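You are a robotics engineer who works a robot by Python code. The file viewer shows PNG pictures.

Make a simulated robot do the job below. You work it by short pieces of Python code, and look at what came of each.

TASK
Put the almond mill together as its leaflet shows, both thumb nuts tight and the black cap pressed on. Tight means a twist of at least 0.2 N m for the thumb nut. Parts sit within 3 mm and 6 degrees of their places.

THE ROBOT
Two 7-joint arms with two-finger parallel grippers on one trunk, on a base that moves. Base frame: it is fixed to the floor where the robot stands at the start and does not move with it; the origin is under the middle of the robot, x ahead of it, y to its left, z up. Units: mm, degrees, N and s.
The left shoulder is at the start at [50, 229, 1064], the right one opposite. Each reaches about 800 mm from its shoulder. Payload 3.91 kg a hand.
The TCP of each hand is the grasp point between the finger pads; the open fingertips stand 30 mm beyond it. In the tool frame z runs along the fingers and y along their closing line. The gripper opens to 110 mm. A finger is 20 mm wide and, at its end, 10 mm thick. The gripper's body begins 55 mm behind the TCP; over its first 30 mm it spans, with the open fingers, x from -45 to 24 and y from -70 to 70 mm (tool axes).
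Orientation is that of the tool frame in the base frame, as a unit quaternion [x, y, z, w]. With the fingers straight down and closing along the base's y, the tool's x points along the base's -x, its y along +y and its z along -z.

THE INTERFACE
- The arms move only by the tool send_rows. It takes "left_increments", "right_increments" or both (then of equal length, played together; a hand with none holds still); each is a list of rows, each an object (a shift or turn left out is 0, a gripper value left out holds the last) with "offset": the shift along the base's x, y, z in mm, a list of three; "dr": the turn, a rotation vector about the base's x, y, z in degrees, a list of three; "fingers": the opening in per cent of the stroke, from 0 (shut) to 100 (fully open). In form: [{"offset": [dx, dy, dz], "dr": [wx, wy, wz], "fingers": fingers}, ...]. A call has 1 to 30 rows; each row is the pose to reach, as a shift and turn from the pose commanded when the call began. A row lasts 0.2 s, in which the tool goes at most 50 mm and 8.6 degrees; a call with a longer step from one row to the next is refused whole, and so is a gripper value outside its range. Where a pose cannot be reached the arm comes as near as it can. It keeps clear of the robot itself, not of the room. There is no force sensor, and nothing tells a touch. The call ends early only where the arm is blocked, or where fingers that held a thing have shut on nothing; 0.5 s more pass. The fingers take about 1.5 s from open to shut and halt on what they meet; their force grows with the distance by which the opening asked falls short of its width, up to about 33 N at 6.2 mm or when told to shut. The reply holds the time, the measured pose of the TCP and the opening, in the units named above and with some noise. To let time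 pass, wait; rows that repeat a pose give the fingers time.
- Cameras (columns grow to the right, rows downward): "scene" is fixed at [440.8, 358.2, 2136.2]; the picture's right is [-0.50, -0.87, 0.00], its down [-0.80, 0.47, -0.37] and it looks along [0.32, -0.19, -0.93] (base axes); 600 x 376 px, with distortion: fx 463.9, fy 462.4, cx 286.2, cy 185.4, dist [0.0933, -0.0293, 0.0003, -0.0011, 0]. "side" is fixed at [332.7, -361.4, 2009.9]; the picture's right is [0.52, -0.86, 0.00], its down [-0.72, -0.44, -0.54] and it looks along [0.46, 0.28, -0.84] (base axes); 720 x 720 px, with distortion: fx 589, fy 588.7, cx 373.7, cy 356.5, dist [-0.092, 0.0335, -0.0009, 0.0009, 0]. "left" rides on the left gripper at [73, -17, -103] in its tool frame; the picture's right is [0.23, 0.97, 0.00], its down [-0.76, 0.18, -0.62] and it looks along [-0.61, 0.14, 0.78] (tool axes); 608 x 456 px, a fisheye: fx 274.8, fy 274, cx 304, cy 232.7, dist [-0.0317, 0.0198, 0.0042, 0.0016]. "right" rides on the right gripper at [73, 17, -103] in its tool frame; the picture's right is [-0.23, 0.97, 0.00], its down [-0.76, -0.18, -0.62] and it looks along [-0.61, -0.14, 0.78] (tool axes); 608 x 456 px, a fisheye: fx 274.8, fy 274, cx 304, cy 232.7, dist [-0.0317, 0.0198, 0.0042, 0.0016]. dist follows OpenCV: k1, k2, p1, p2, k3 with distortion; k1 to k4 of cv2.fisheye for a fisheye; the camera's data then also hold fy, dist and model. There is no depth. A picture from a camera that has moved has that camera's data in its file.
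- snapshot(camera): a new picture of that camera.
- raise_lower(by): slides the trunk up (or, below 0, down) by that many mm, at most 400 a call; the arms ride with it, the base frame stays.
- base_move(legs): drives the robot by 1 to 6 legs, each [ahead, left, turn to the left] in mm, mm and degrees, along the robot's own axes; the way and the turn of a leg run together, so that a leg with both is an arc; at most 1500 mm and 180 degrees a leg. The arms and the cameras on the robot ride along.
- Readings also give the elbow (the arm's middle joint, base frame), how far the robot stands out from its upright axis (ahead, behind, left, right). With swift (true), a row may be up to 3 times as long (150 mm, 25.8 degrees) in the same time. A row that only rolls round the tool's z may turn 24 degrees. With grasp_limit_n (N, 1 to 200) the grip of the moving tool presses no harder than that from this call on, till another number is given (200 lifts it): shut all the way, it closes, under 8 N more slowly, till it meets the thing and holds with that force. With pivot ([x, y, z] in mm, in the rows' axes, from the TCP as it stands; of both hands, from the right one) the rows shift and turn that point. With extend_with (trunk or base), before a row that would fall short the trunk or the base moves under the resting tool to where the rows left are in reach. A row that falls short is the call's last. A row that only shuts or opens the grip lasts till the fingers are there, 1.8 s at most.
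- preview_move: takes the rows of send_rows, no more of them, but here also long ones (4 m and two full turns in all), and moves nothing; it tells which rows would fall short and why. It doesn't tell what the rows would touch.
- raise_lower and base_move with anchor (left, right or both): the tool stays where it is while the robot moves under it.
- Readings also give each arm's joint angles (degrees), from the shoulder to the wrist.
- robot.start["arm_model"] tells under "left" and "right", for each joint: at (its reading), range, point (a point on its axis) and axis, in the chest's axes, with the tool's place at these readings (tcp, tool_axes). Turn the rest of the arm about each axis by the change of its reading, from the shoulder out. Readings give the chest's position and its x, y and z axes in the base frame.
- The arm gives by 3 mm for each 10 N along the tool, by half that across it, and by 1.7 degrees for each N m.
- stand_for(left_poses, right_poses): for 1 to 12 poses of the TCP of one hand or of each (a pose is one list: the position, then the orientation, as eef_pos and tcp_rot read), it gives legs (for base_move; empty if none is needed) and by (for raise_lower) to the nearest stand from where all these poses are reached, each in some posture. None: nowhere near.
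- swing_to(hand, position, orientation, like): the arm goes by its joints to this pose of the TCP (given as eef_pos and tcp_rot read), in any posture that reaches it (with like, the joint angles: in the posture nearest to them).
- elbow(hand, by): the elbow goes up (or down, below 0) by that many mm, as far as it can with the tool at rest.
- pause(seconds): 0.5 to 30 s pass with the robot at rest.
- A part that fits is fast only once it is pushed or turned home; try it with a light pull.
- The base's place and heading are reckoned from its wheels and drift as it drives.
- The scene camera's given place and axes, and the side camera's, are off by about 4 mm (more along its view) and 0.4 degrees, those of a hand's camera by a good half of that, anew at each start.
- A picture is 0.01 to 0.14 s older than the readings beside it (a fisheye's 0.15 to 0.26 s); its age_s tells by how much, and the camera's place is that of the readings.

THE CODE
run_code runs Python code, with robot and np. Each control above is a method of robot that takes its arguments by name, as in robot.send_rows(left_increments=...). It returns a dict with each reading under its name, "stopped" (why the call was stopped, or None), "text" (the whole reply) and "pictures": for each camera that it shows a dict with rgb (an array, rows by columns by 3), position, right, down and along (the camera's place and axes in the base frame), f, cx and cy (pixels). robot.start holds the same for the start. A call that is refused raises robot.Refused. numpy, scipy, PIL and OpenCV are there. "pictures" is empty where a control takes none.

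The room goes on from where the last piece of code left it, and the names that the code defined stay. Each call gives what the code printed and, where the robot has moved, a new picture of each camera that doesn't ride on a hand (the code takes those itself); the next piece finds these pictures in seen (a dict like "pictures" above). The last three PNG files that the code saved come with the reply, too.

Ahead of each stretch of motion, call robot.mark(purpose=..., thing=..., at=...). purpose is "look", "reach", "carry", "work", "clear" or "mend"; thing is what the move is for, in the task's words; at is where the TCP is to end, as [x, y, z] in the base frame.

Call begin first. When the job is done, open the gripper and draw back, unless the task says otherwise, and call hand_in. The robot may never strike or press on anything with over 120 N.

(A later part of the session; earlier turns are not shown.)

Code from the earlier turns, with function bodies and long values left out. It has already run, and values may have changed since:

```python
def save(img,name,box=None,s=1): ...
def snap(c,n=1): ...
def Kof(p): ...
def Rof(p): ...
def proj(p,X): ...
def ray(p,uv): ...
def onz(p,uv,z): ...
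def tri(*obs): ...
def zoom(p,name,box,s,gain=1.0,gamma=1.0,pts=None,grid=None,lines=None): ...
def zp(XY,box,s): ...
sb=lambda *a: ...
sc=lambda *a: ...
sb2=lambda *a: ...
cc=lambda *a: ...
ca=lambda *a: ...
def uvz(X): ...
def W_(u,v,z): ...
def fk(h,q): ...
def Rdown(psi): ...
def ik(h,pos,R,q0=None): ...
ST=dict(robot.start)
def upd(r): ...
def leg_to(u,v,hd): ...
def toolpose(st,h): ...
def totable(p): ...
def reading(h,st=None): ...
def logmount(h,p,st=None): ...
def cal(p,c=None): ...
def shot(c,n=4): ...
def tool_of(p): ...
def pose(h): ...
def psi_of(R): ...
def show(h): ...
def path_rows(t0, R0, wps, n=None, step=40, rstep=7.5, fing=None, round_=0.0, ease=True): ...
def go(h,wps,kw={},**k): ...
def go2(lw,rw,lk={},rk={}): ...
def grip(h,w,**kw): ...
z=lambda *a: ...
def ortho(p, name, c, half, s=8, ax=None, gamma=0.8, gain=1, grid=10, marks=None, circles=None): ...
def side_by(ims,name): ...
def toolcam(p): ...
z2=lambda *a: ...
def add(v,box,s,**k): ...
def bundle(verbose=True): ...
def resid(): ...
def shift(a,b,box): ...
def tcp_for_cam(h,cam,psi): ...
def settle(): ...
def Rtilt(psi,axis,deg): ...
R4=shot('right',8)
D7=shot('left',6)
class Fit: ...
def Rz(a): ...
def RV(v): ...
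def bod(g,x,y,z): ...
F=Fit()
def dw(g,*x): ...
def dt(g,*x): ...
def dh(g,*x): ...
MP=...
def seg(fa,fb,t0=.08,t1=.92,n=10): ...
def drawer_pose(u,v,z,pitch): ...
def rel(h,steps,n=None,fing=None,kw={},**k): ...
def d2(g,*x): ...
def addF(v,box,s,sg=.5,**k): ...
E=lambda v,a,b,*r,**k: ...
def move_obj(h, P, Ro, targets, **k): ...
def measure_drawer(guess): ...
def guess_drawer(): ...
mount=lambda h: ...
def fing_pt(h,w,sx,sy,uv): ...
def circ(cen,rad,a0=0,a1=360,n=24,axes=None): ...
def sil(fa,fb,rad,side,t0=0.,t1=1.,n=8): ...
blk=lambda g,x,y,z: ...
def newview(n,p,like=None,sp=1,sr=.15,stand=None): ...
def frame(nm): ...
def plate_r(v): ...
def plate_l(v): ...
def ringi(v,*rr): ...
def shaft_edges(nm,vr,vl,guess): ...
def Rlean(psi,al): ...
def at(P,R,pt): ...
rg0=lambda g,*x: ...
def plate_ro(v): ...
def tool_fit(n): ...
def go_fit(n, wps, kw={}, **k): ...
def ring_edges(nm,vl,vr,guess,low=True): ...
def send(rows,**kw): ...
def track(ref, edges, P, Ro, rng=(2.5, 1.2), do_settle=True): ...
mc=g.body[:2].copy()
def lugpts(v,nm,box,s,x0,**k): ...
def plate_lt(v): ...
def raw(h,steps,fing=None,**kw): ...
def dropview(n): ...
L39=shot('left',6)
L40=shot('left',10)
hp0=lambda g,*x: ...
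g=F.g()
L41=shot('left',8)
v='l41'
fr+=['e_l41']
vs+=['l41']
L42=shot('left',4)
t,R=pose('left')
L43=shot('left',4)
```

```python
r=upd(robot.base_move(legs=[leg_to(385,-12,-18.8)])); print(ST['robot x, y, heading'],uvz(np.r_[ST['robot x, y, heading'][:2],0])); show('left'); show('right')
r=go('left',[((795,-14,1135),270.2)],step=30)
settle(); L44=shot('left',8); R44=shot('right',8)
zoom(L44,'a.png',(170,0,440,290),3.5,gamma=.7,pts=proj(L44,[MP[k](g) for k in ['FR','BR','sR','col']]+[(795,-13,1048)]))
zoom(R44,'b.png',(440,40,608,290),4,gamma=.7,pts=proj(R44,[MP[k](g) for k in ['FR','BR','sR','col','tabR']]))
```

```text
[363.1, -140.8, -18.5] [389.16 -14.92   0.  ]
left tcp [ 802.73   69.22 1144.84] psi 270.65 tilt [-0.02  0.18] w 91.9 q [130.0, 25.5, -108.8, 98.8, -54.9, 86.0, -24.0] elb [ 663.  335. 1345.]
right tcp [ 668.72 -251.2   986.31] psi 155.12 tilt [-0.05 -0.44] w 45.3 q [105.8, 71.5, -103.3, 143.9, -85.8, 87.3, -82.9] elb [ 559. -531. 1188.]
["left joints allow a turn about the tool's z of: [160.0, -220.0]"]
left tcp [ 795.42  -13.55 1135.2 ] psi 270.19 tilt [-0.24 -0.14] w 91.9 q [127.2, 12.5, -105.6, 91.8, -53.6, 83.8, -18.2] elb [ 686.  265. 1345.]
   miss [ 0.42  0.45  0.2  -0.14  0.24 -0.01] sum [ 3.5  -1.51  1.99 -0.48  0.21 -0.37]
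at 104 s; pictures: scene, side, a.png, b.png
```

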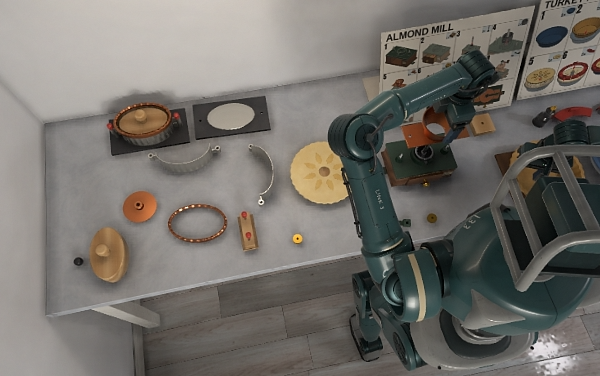

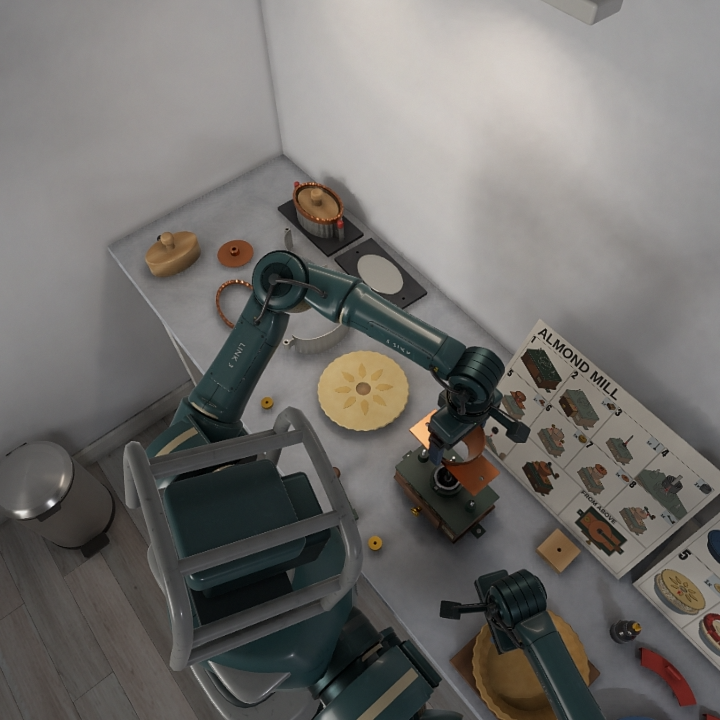

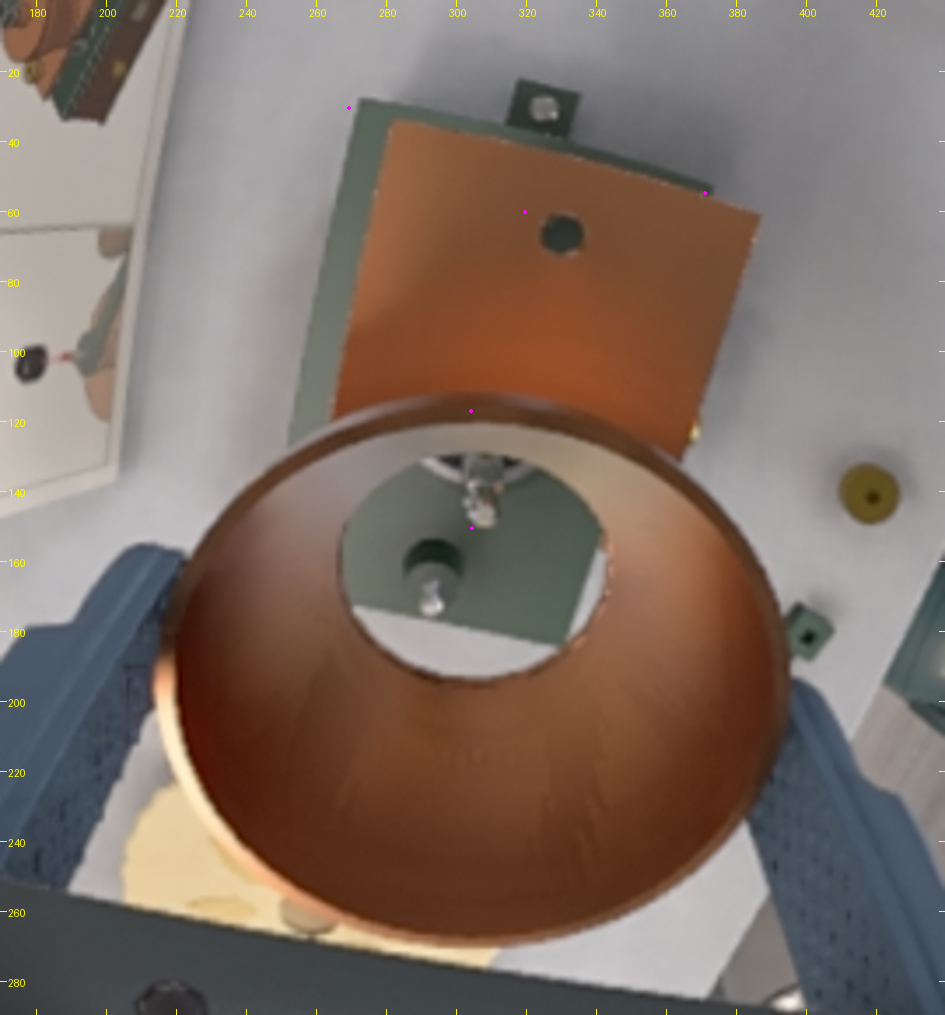

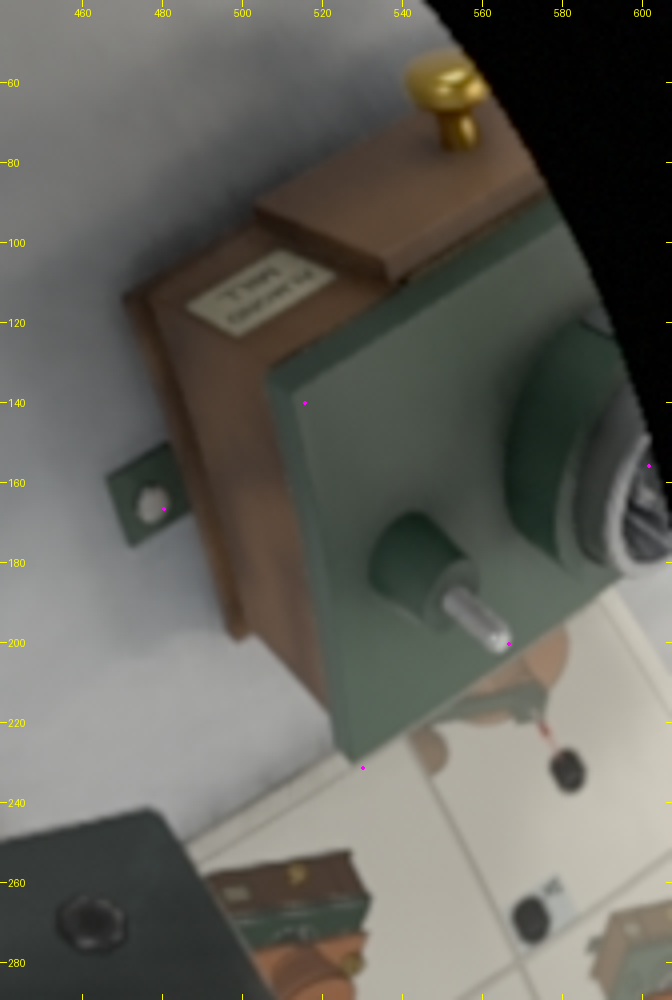

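```python
F.par(s3=([0,0,0],np.array([5,5,.4])))
newview('l44',L44,stand='s3'); newview('r44',R44,stand='s3')
addF('l44',(170,0),3.5,.6,BR=(359,97),FR=(714,187),FL=(566,648),tabR=(544,108),sL=(431,605),nut1=(873,497),crankhole=(808,636))
addF('r44',(440,40),4,.7,FR=(295,394),BR=(355,764),tabR=(152,505),bodyFRbot=(122,296),sR=(501,640))
fr=['s3','e_l44','e_r44']; vs=['l44','r44']; F.solve(free=fr,views=vs)
F.par(rbo=(9.5,1))
def obs_r(v,stud=True):
    E(v,'FRu','FLu',.02,.2);E(v,'FRu','BRu',.05,.8);E(v,'bodyFRbot','bodyFLbot',.02,.17)
    if stud:
        E(v,'BR','BL',.03,.3); F.edge(v,circ(lambda g:bod(g,0,-g.sv,g.H),lambda g:g.rbo,140,280,10),.35);F.edge(v,circ(MP['col0'],lambda g:g.ro,200,300,10),.35)
obs_r('r44'); F.v['hb'][:]=17.6
for sd in(-1,1): F.edge('r44',sil(MP['sR0'],MP['sR'],lambda g:g.rs,sd,.15,.75,5),.35)
F.edge('r44',circ(MP['sR0'],lambda g:g.rb,150,280,10),.35)
E('l44','BR','BL',.03,.5);E('l44','FR','BR',.62,.97);E('l44','FR','BR',.03,.38);E('l44','FL','BL',.05,.65)
for rg in [2,1.2]: F.search(rg,views=vs); F.solve(free=fr+['hb','rb','rbo'],views=vs)
F.rep('s3 e_l44 e_r44 hb rb rbo hs'); g=F.g(); tf,Rf=tool_fit('l44'); print(tf)
t41,R41=tool_fit('l41'); hp_t=R41.T@(hp0(g,0,0,0)-t41); hp_t[1]=0; print(hp_t)
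r=go_fit('l44',[at((mc[0],mc[1],1040),Rdown(270.15),hp_t),at((mc[0],mc[1],968),Rdown(270.15),hp_t)],step=22)
settle(); L45=shot('left',10); R45=shot('right',10)
side_by([zoom(L45,'a.png',(190,0,440,290),3.5,gamma=.7),zoom(R45,'b.png',(440,40,608,290),4,gamma=.7)],'a.png')
```

```text
cost 4.7 n 24
cost 55.3 n 136
cost 50.3 n 140
  s3 [3.07 3.8  0.37] +- [0.85 0.84 0.14]
  e_l44 [ 0.73 -0.02  0.66  0.   -0.14 -0.03] +- [0.8  0.74 0.55 0.12 0.12 0.13]
  e_r44 [ 0.52  0.59  0.5  -0.06  0.1  -0.  ] +- [0.79 0.71 0.66 0.1  0.12 0.12]
  hb [19.06] +- [0.79]
  rb [9.47] +- [0.9]
  rbo [10.31] +- [0.2]
  hs [33.95] +- None
[ 797.03   -8.92 1135.06]
[-1.41  0.   69.72]
["left joints allow a turn about the tool's z of: [160.0, -220.0]"]
left tcp [ 792.71  -16.24 1038.03] psi 269.70 tilt [0.26 0.16] w 91.9 q [120.2, 10.8, -112.5, 98.7, -62.0, 71.6, -13.5] elb [ 706.  256. 1311.]
   miss [-0.43  2.18 -0.07  0.14 -0.13 -0.02] sum [ 3.07  0.67  1.92 -0.34  0.09 -0.39]
at 106 s; pictures: scene, side, b.png, a.png
```

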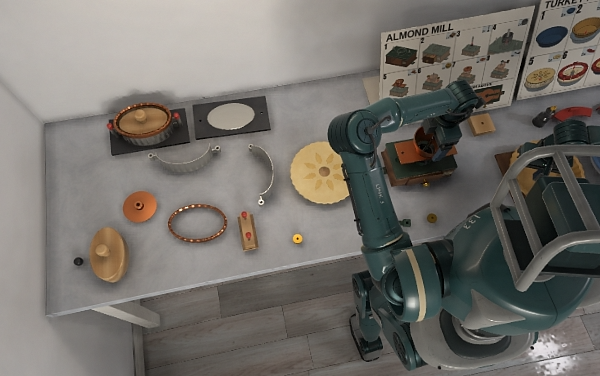

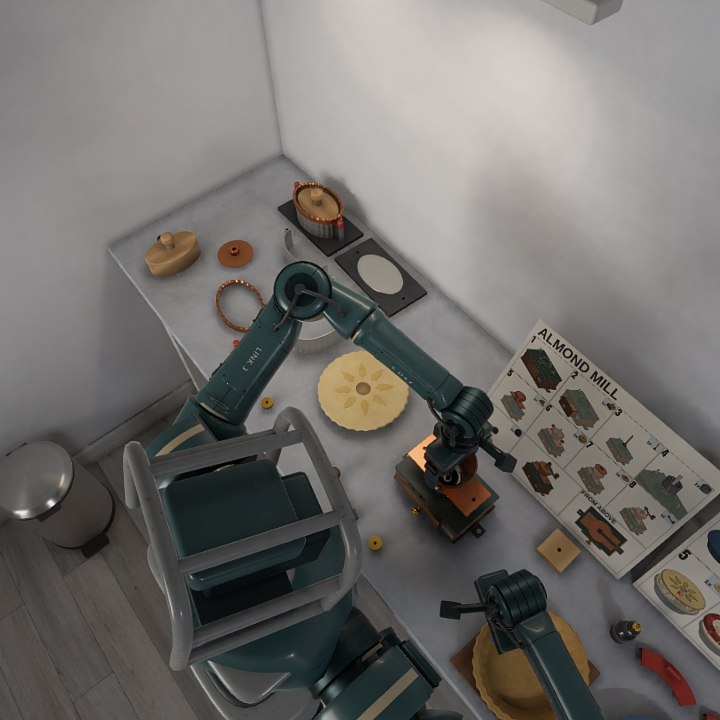

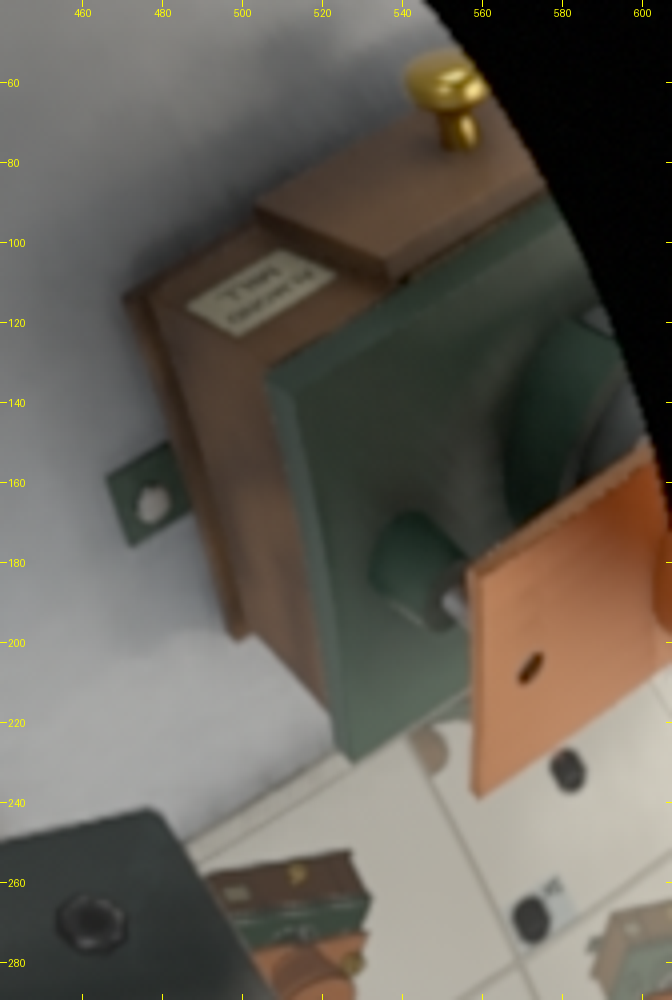

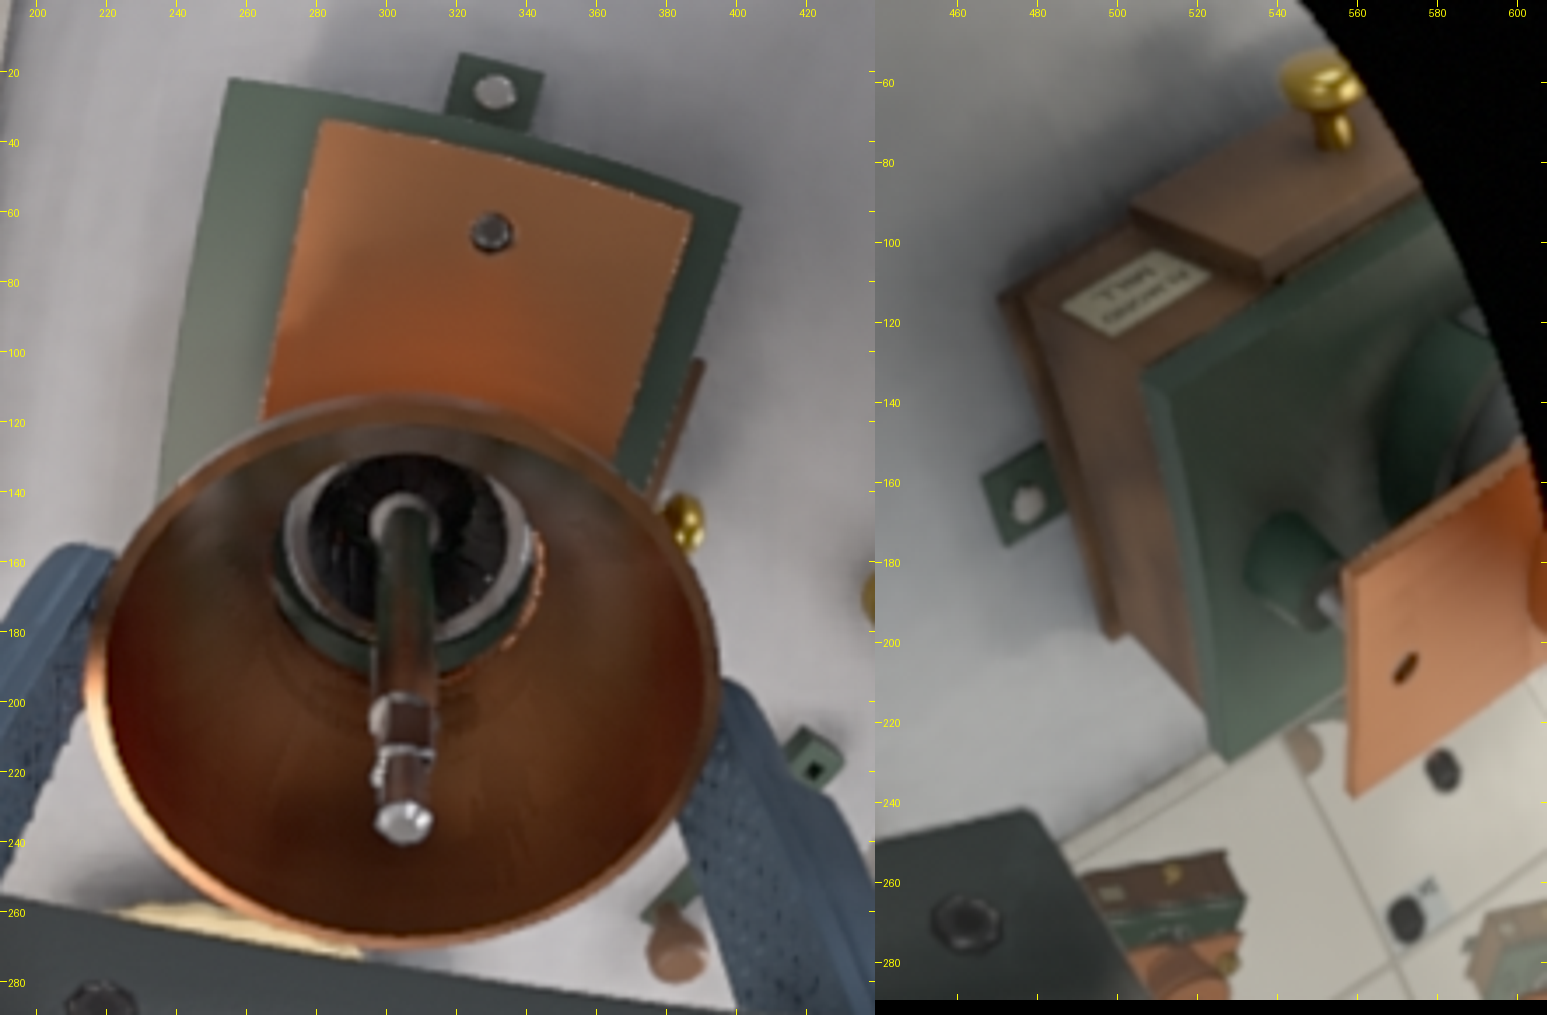

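```python
newview('l45',L45,'l44',stand='s3'); newview('r45',R45,'r44',stand='s3')
def plate_lh(v): E(v,'BR','BL',.03,.48);E(v,'FR','BR',.62,.97);E(v,'FR','BR',.03,.38);E(v,'FR','FL',.02,.2)
plate_lh('l45'); obs_r('r45',False); F.edge('r45',circ(lambda g:bod(g,0,-g.sv,g.H),lambda g:g.rbo,140,280,10),.35)
addF('l45',(190,0),3.5,.5,BR=(228,76),FR=(742,206),sR=(491,231),tabR=(494,91))
F.par(hp1=([mc[0],mc[1],968,0,0,0.2],np.array([4,4,4,1,.4,1]))); fw,ax=frame('hp1')
MP.update(wA=lambda g:frame('hp1')[0](g,g.Wh,-g.Lh,g.th),wB=lambda g:frame('hp1')[0](g,-g.Wh,-g.Lh,g.th),wC=lambda g:frame('hp1')[0](g,-g.Wh,g.Lh,g.th),wD=lambda g:frame('hp1')[0](g,g.Wh,g.Lh,g.th),wH=lambda g:frame('hp1')[0](g,0,-g.sv,g.th),wT=lambda g:frame('hp1')[0](g,0,0,g.Hh),
 wA0=lambda g:frame('hp1')[0](g,g.Wh,-g.Lh,0),wB0=lambda g:frame('hp1')[0](g,-g.Wh,-g.Lh,0),wC0=lambda g:frame('hp1')[0](g,-g.Wh,g.Lh,0))
addF('l45',(190,0),3.5,.6,wA=(321,119),wB=(693,214),wH=(492,233)); addF('r45',(440,40),4,.7,wH=(531,668),wA=(479,799),wB0=(466,568))
fr=['hp1','e_l45','e_r45','s3','e_l44','e_r44']; vs=['l45','r45','l44','r44']; F.solve(free=fr,views=vs)
v='l45'; E(v,'wA','wB');E(v,'wA','wD',.02,.3);E(v,'wB','wC',.02,.3); F.edge(v,circ(MP['wT'],lambda g:g.Ri,10,170,12,ax),.4); F.edge(v,circ(MP['wH'],lambda g:g.rhole,0,330,12),.3);F.edge(v,circ(MP['wT'],lambda g:g.Ro,30,150,12,ax),.3)
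v='r45'; E(v,'wA0','wB0');E(v,'wB0','wC0',.02,.4);E(v,'wA','wD',.02,.4)
for rg in [2,1.2]: F.search(rg,views=['l45','r45']); F.solve(free=fr,views=vs)
F.rep('hp1 s3 e_l45 e_r45'); g=F.g()
print('R',fw(g,0,-g.sv,0)-MP['sR'](g),'L',fw(g,0,g.sv,0)-MP['sL'](g))
side_by([F.draw('l45','a.png',(190,0,440,290),3.5,gamma=.7),F.draw('r45','a.png',(440,40,608,290),4,gamma=.7)],'a.png')
```

```text
cost 58.6 n 160
cost 155.6 n 322
cost 142.0 n 327
  hp1 [795.23 -13.07 967.05  -0.07  -0.7    0.32] +- [0.22 0.13 0.3  0.26 0.21 0.15]
  s3 [3.11 3.5  0.42] +- [0.6  0.59 0.11]
  e_l45 [ 0.96 -1.39  1.26  0.03  0.04  0.07] +- [0.64 0.53 0.42 0.12 0.11 0.11]
  e_r45 [ 0.67  1.29 -0.37 -0.12  0.17  0.12] +- [0.66 0.6  0.61 0.12 0.12 0.12]
R [ 0.43 -0.16  7.03] L [ 0.24 -0.16  6.85]
at 106 s; pictures: a.png
```

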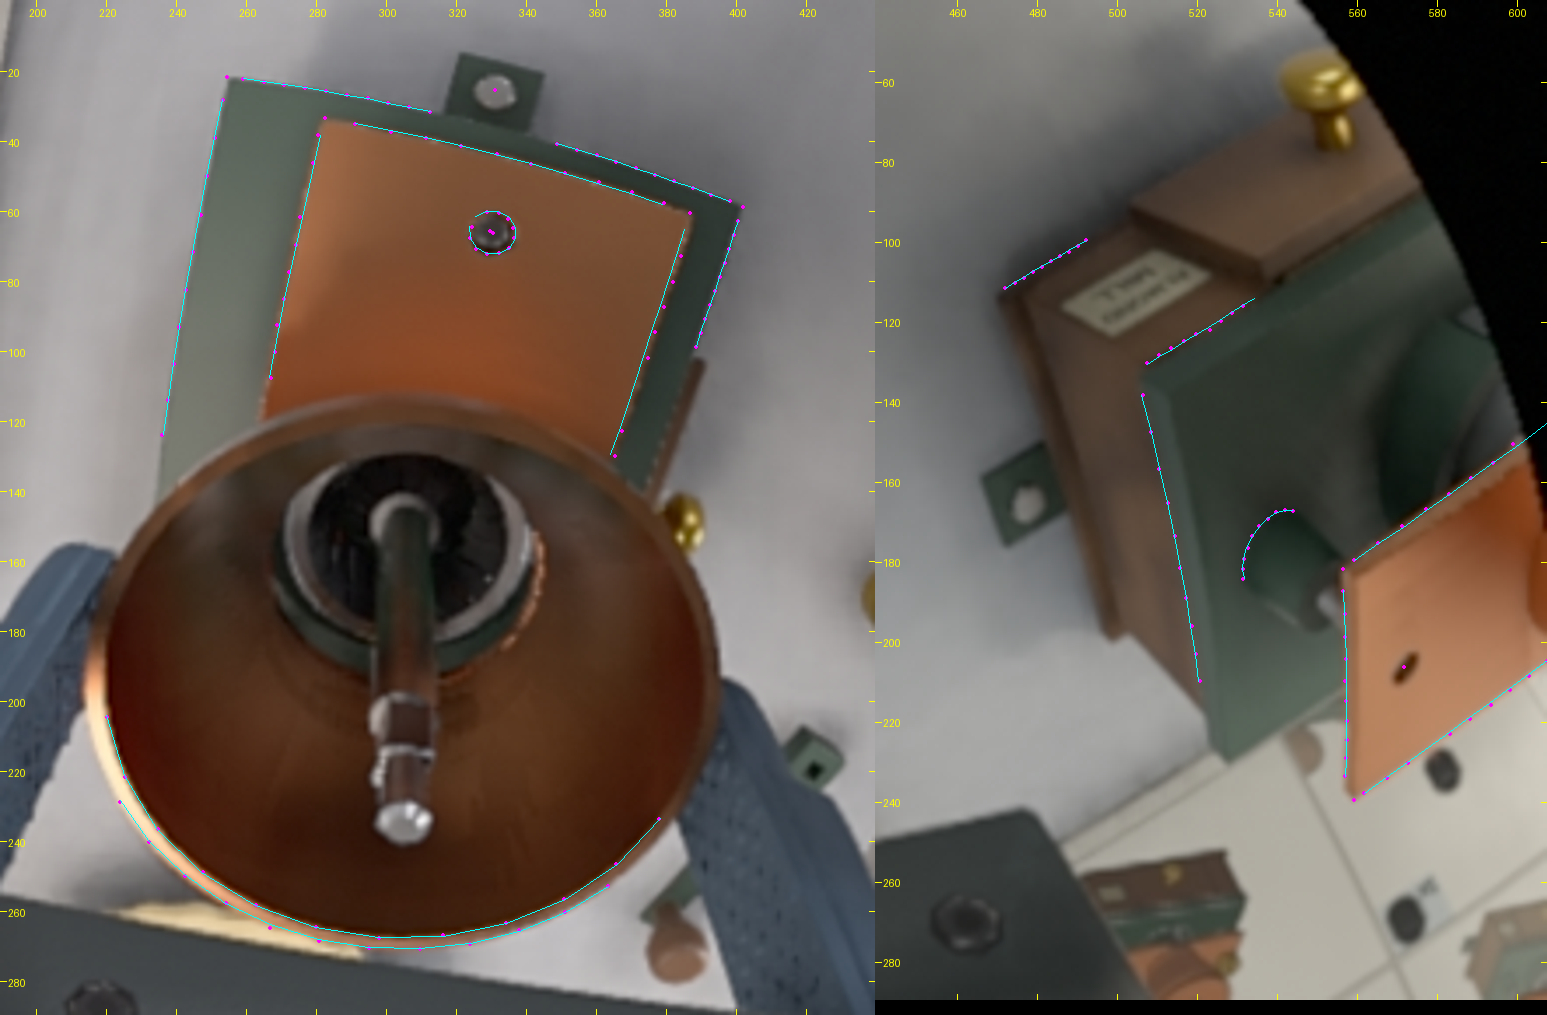

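```python
P1=fw(g,0,0,0); Ro1=RV([g.hp1[3],g.hp1[4],0])@Rz(g.hp1[5])
r=move_obj('left',P1,Ro1,[((mc[0],mc[1],957),RV([0,-.3,.25]))],n=4)
P2,R2,n=track('l45',plate_lh,P1,Ro1,rng=(4,2,1.2)); print(P2-MP['col'](g))
side_by([F.draw(n,'a.png',(190,0,440,290),3,gamma=.7),zoom(shot('right'),'a.png',(480,100,608,260),5.5,gamma=.7)],'a.png')
```

```text
["left joints allow a turn about the tool's z of: [160.0, -220.0]"]
left tcp [ 792.92  -17.43 1026.76] psi 269.58 tilt [0.04 0.21] w 91.9 q [119.1, 10.3, -113.1, 98.8, -62.8, 70.8, -13.1] elb [ 713.  257. 1304.]
   miss [ 0.17 -0.92 -1.51 -0.01 -0.17 -0.06] sum [ 3.24 -0.25  0.41 -0.35 -0.08 -0.45]
cost 9.3 n 40
cost 8.6 n 40
cost 8.6 n 40
l101 part at [793.82 -13.54 956.39] rot [-0.01 -0.36  0.23] e [ 2.   -0.52  0.85  0.07 -0.06  0.04]
[-1.07 -0.63 12.62]
at 107 s; pictures: scene, side, a.png
```

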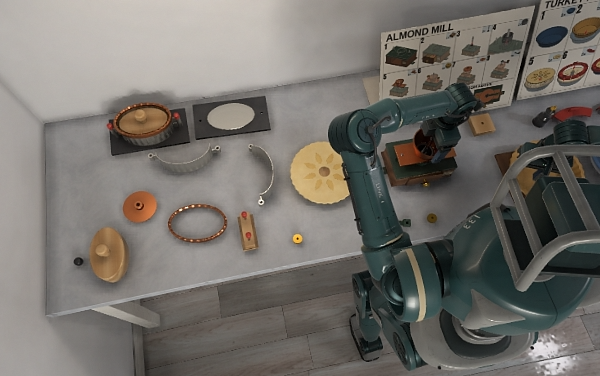

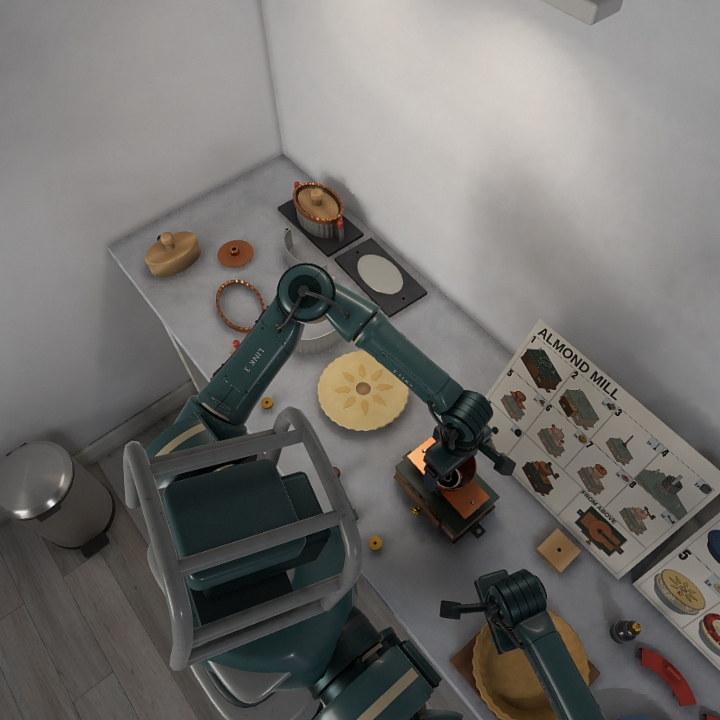

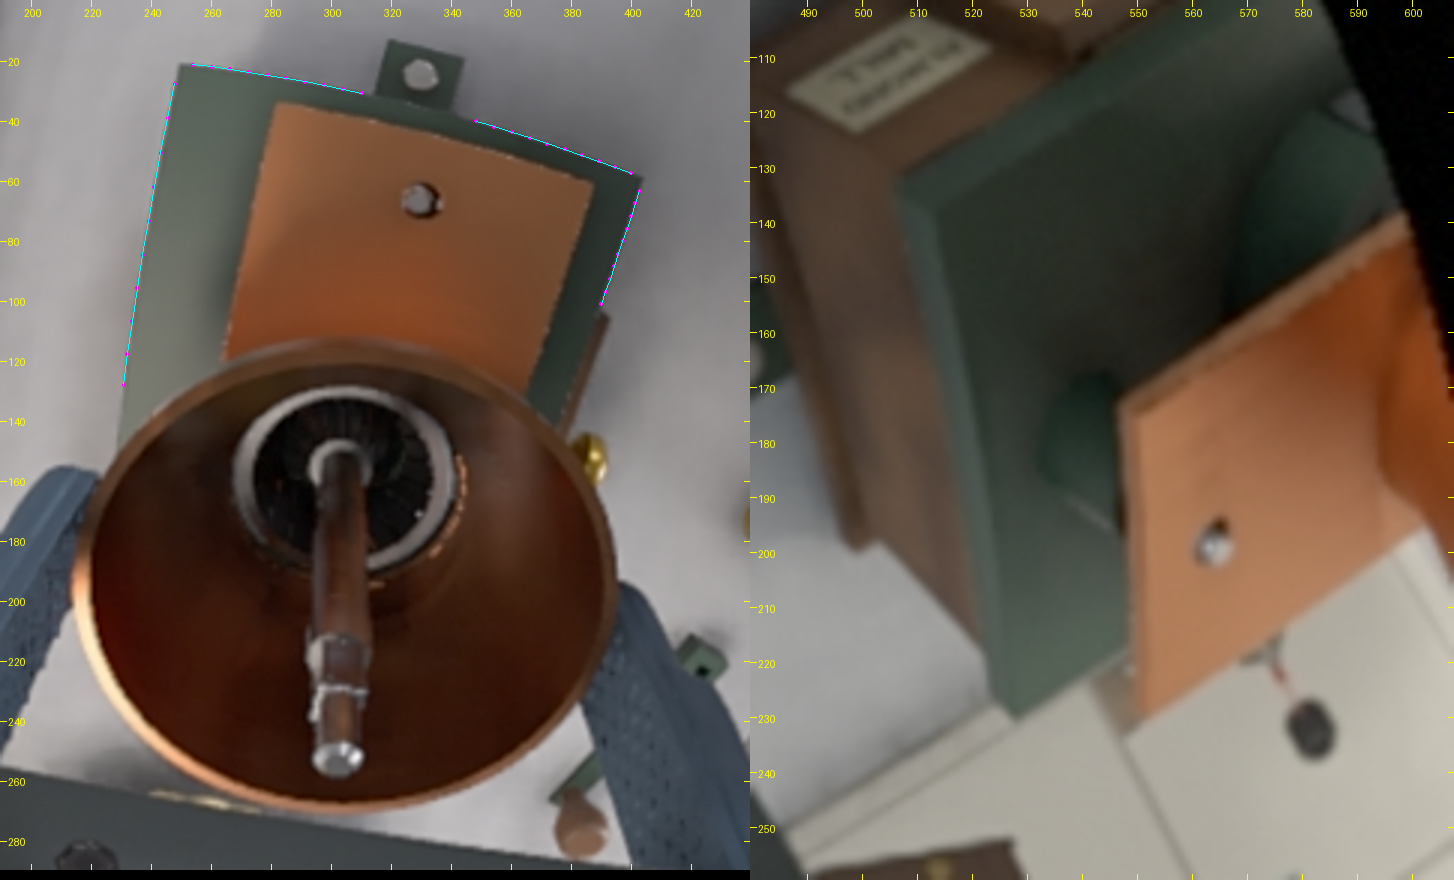

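```python
r=raw('left',[(.7,.6,-1),(.7,.6,-3),(.7,.6,-5),(.7,.6,-7)])
ok=pose('left')[0][2]<1021.5
if ok: r=raw('left',[(0,0,-2.5),(0,0,-5),(0,0,-6.5)])
P2,R2,n=track('l45',plate_lh,P1,Ro1,rng=(4,2,1.2)); print(P2-MP['col'](g))
side_by([F.draw(n,'a.png',(190,0,440,290),3,gamma=.7),zoom(shot('right'),'a.png',(480,100,608,260),5.5,gamma=.7)],'a.png')
```

```text
["left joints allow a turn about the tool's z of: [160.0, -220.0]"]
left tcp [ 794.18  -16.7  1020.61] psi 269.73 tilt [-0.1   0.14] w 91.9 q [118.4, 10.1, -113.6, 98.6, -63.3, 70.3, -13.1] elb [ 714.  252. 1303.]
   miss [ 0.48  0.13  0.86 -0.06  0.13  0.15] sum [ 3.73 -0.12  1.27 -0.4   0.04 -0.3 ]
["left joints allow a turn about the tool's z of: [160.0, -220.0]"]
left tcp [ 793.41  -16.9  1015.07] psi 269.76 tilt [0.02 0.22] w 91.9 q [118.9, 9.7, -114.7, 98.7, -63.0, 69.0, -13.3] elb [ 713.  251. 1304.]
   miss [-0.77 -0.2   0.96  0.07 -0.12  0.03] sum [ 2.95 -0.32  2.23 -0.33 -0.07 -0.27]
cost 8.6 n 40
cost 9.3 n 40
cost 9.2 n 40
l102 part at [795.27 -13.53 945.24] rot [-0.04 -0.47  0.35] e [ 1.28 -0.61 -0.02  0.02  0.01  0.04]
[ 0.38 -0.61  1.47]
at 110 s; pictures: scene, side, a.png
```

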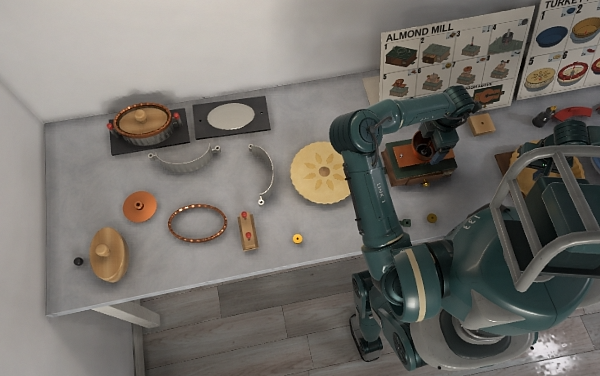

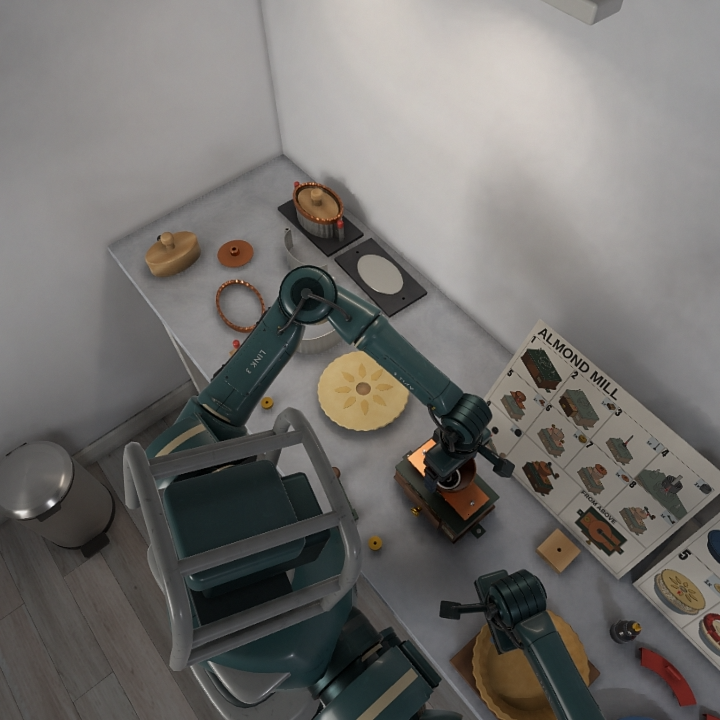

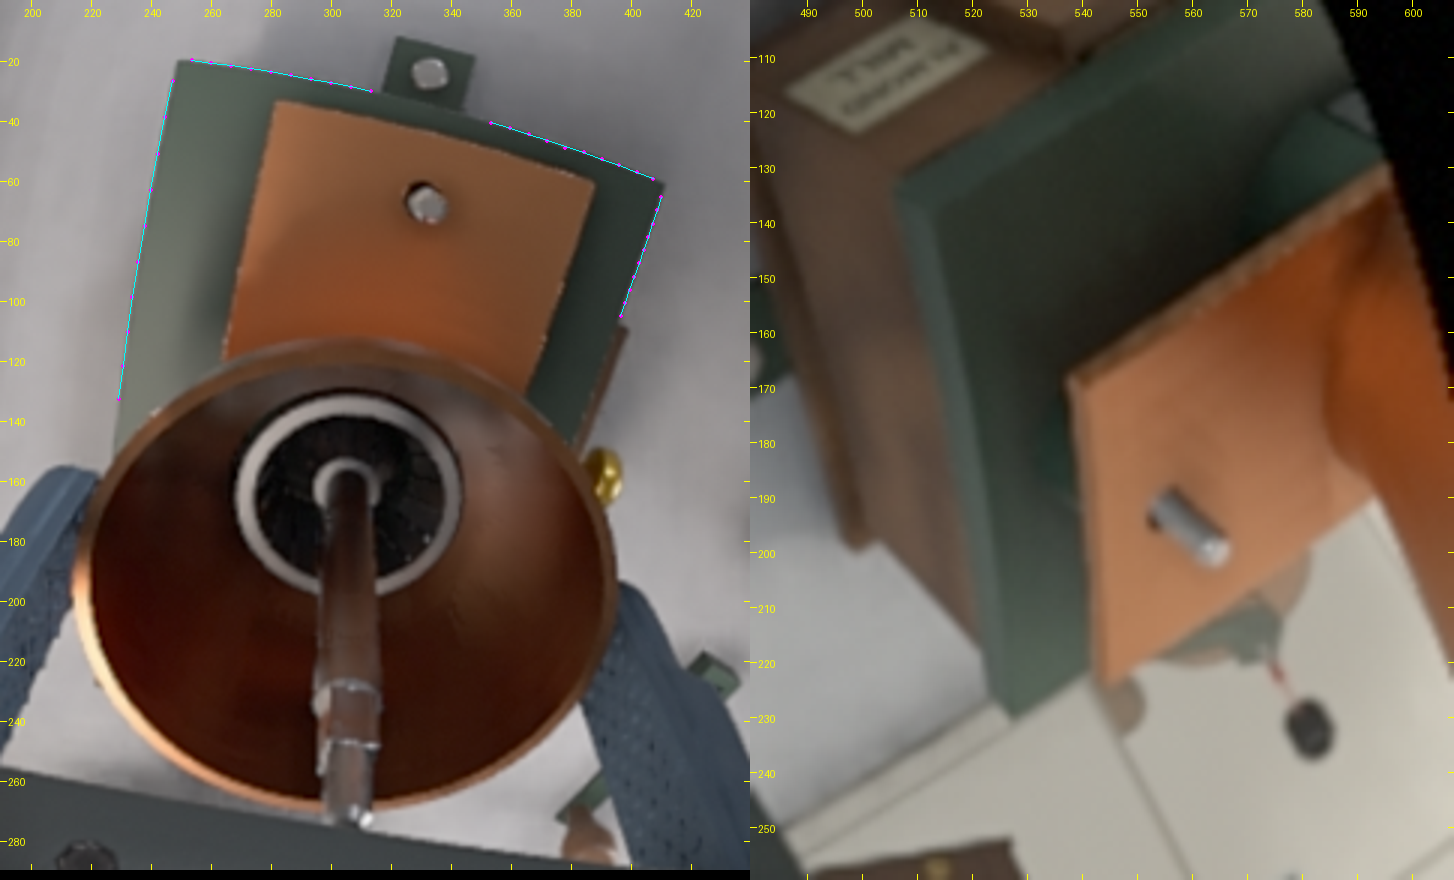

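```python
r=raw('left',[(0,.3,-1.3)])
robot.mark(purpose='clear',thing='hopper',at=W_(795,-13,1100).tolist())
r=grip('left',110)
L46=shot('left',10); R46=shot('right',10); newview('l46',L46,'l45',stand='s3'); newview('r46',R46,'r45',stand='s3')
plate_lh('l46'); obs_r('r46',False)
for rg in [3,1.2]: F.search(rg,views=['l46','r46']); F.solve(free=['e_l46','e_r46'],views=['l46','r46'])
F.par(hp2=([mc[0],mc[1]-.3,944.2,0,0,0.3],np.array([2,2,2,.2,.2,1]))); fh,axh=frame('hp2')
MP.update(xA=lambda g:fh(g,g.Wh,-g.Lh,g.th),xB=lambda g:fh(g,-g.Wh,-g.Lh,g.th),xC=lambda g:fh(g,-g.Wh,g.Lh,g.th),xD=lambda g:fh(g,g.Wh,g.Lh,g.th),xT=lambda g:fh(g,0,0,g.Hh),xA0=lambda g:fh(g,g.Wh,-g.Lh,0),xB0=lambda g:fh(g,-g.Wh,-g.Lh,0),xC0=lambda g:fh(g,-g.Wh,g.Lh,0),xD0=lambda g:fh(g,g.Wh,g.Lh,0))
v='l46'; E(v,'xA','xB');E(v,'xA','xD',.02,.3);E(v,'xB','xC',.02,.3); F.edge(v,circ(MP['xT'],lambda g:g.Ro,20,75,6),.3);F.edge(v,circ(MP['xT'],lambda g:g.Ro,105,160,6),.3)
v='r46'; E(v,'xA0','xB0');E(v,'xB0','xC0',.02,.4);E(v,'xA','xD',.15,.4)
for rg in [2,1.2]: F.search(rg,views=['l46','r46']); F.solve(free=['e_l46','e_r46','hp2'],views=['l46','r46'])
F.rep('hp2 e_l46 e_r46')
# finger shape from an earlier side view, hopper profile from the right camera
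tf,Rf=tool_fit('l28'); c=F.cam('r28'); q=dict(c); q['position']=Rf.T@(c['position']-tf)
for k in ['right','down','along']: q[k]=Rf.T@c[k]
ct=cal(dict(F.views['tright'][0],flt=R4['flt']),F.v['c_right'])
side_by([ortho(q,None,(0,-24.8-17,-15),(25,50),s=8,ax=((1,0,0),(0,0,-1)),grid=5),ortho(ct,None,(11,38,-5),(20,40),s=10,ax=((0,1,0),(0,0,-1)),grid=5),ortho(cal(dict(F.views['tleft'][0],flt=L40['flt']),F.v['c_left']),None,(0,56,-5),(22,40),s=10,ax=((1,0,0),(0,0,-1)),grid=5)],'a.png')
c=F.cam('l1'); d=hp0(g,0,0,0)-c['position']; d[2]=0; d/=np.linalg.norm(d)
zoom(D7,'b.png',(495,340,608,420),8)
```

```text
["left joints allow a turn about the tool's z of: [160.0, -220.0]"]
left tcp [ 793.43  -17.64 1014.96] psi 269.72 tilt [0.22 0.17] w 91.9 q [118.9, 9.7, -114.8, 98.9, -63.1, 68.9, -13.1] elb [ 713.  251. 1304.]
   miss [ 0.13 -1.03  1.23 -0.02 -0.15 -0.03] sum [ 3.08 -1.35  3.46 -0.35 -0.22 -0.3 ]
["left joints allow a turn about the tool's z of: [160.0, -220.0]"]
left tcp [ 792.96  -18.37 1011.  ] psi 269.58 tilt [-0.04  0.31] w 109.3 q [118.5, 9.6, -115.0, 98.9, -63.3, 68.6, -13.0] elb [ 712.  250. 1303.]
   miss [-0.47 -0.73 -3.96  0.13  0.26 -0.15] sum [ 2.61 -2.09 -0.5  -0.22  0.04 -0.45]
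cost 25.7 n 66
cost 19.5 n 69
cost 76.0 n 127
cost 68.5 n 129
  hp2 [794.89 -13.97 945.23  -0.09   0.2    0.44] +- [0.21 0.12 0.26 0.18 0.15 0.18]
  e_l46 [ 0.69  0.52  0.13  0.13 -0.05  0.13] +- [0.45 0.4  0.26 0.13 0.11 0.11]
  e_r46 [-0.57  0.99 -0.71 -0.04  0.09 -0.  ] +- [0.68 0.53 0.65 0.12 0.12 0.12]
at 111 s; pictures: scene, side, a.png, b.png
```

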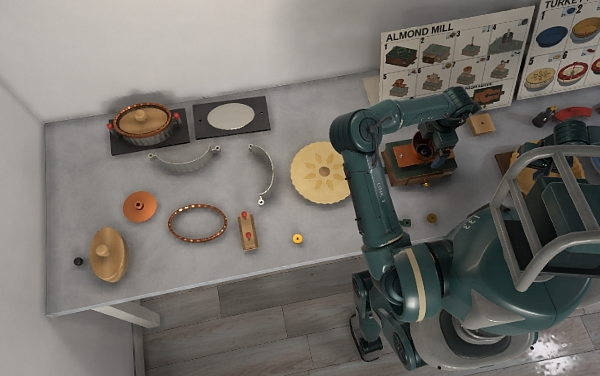

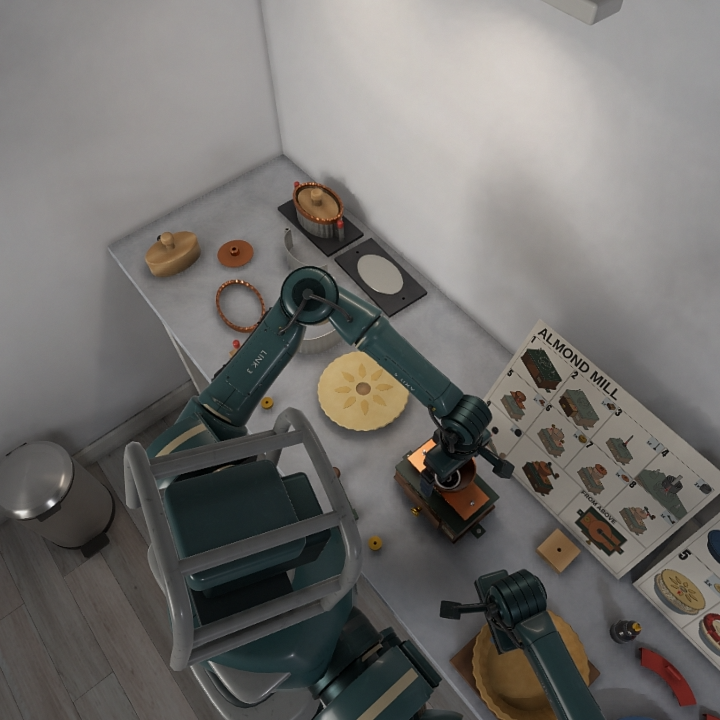

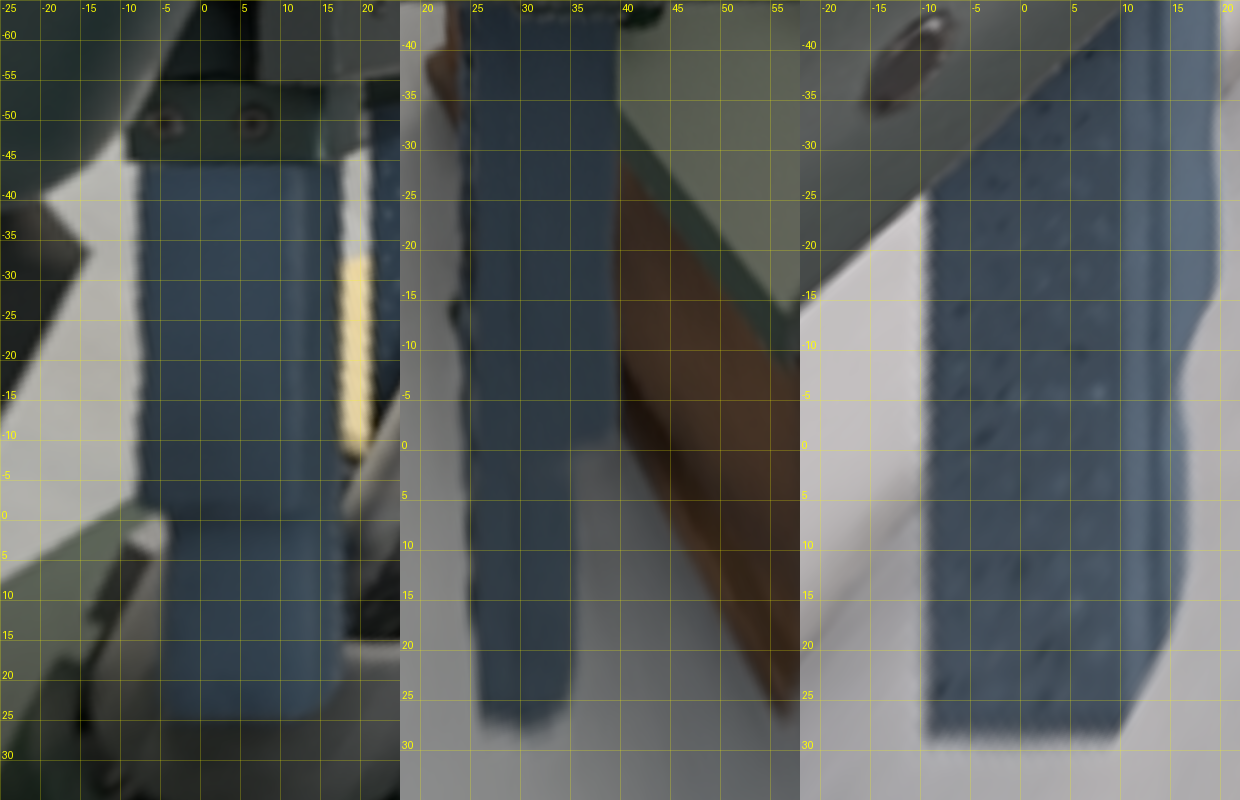

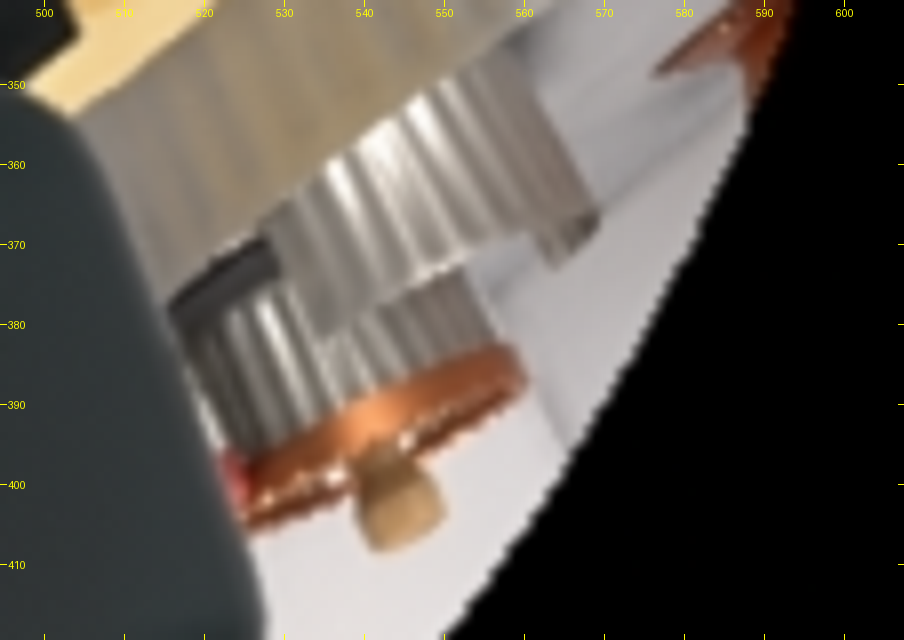

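```python
g=F.g(); n2=F.v['p_nut2'].copy(); print(n2,F.v['p_nut1'])
robot.mark(purpose='reach',thing='first thumb nut',at=W_(n2[0],n2[1],894).tolist())
tf,Rf=tool_fit('l46'); t0,R0=tool_of(L46); t,R=pose('left')
wps=[((795,0,1050),270),((790,90,1075),270),((690,300,1010),270),((n2[0],n2[1],932),270)]
rows=path_rows(t+tf-t0,Rf@R0.T@R,wps,round_=.7)
for i,row in enumerate(rows):
    if i>=5: row['fingers']=44/1.1
print(robot.preview_move(left_increments=rows)['text'])
r=send({'left':rows}); settle(); L47=shot('left',10); newview('l47',L47,'l46',stand='s3')
zoom(L47,'a.png',(200,60,420,260),5,gamma=.8,pts=[proj(F.cam('l47'),n2)])
```

```text
[635.05 379.57 874.22] [622.83  -5.54 874.34]
every row is in reach
["left joints allow a turn about the tool's z of: [110.0, -230.0]"]
left tcp [632.72 375.58 932.41] psi 269.52 tilt [ 0.07 -0.37] w 44.2 q [116.5, 108.9, -122.0, 138.3, -100.3, 91.4, -59.5] elb [ 365.  516. 1115.]
   miss [-0.34  0.29  0.95 -0.23 -0.08  0.07] sum [ 2.27 -1.79  0.45 -0.45 -0.04 -0.38]
at 115 s; pictures: scene, side, a.png
```

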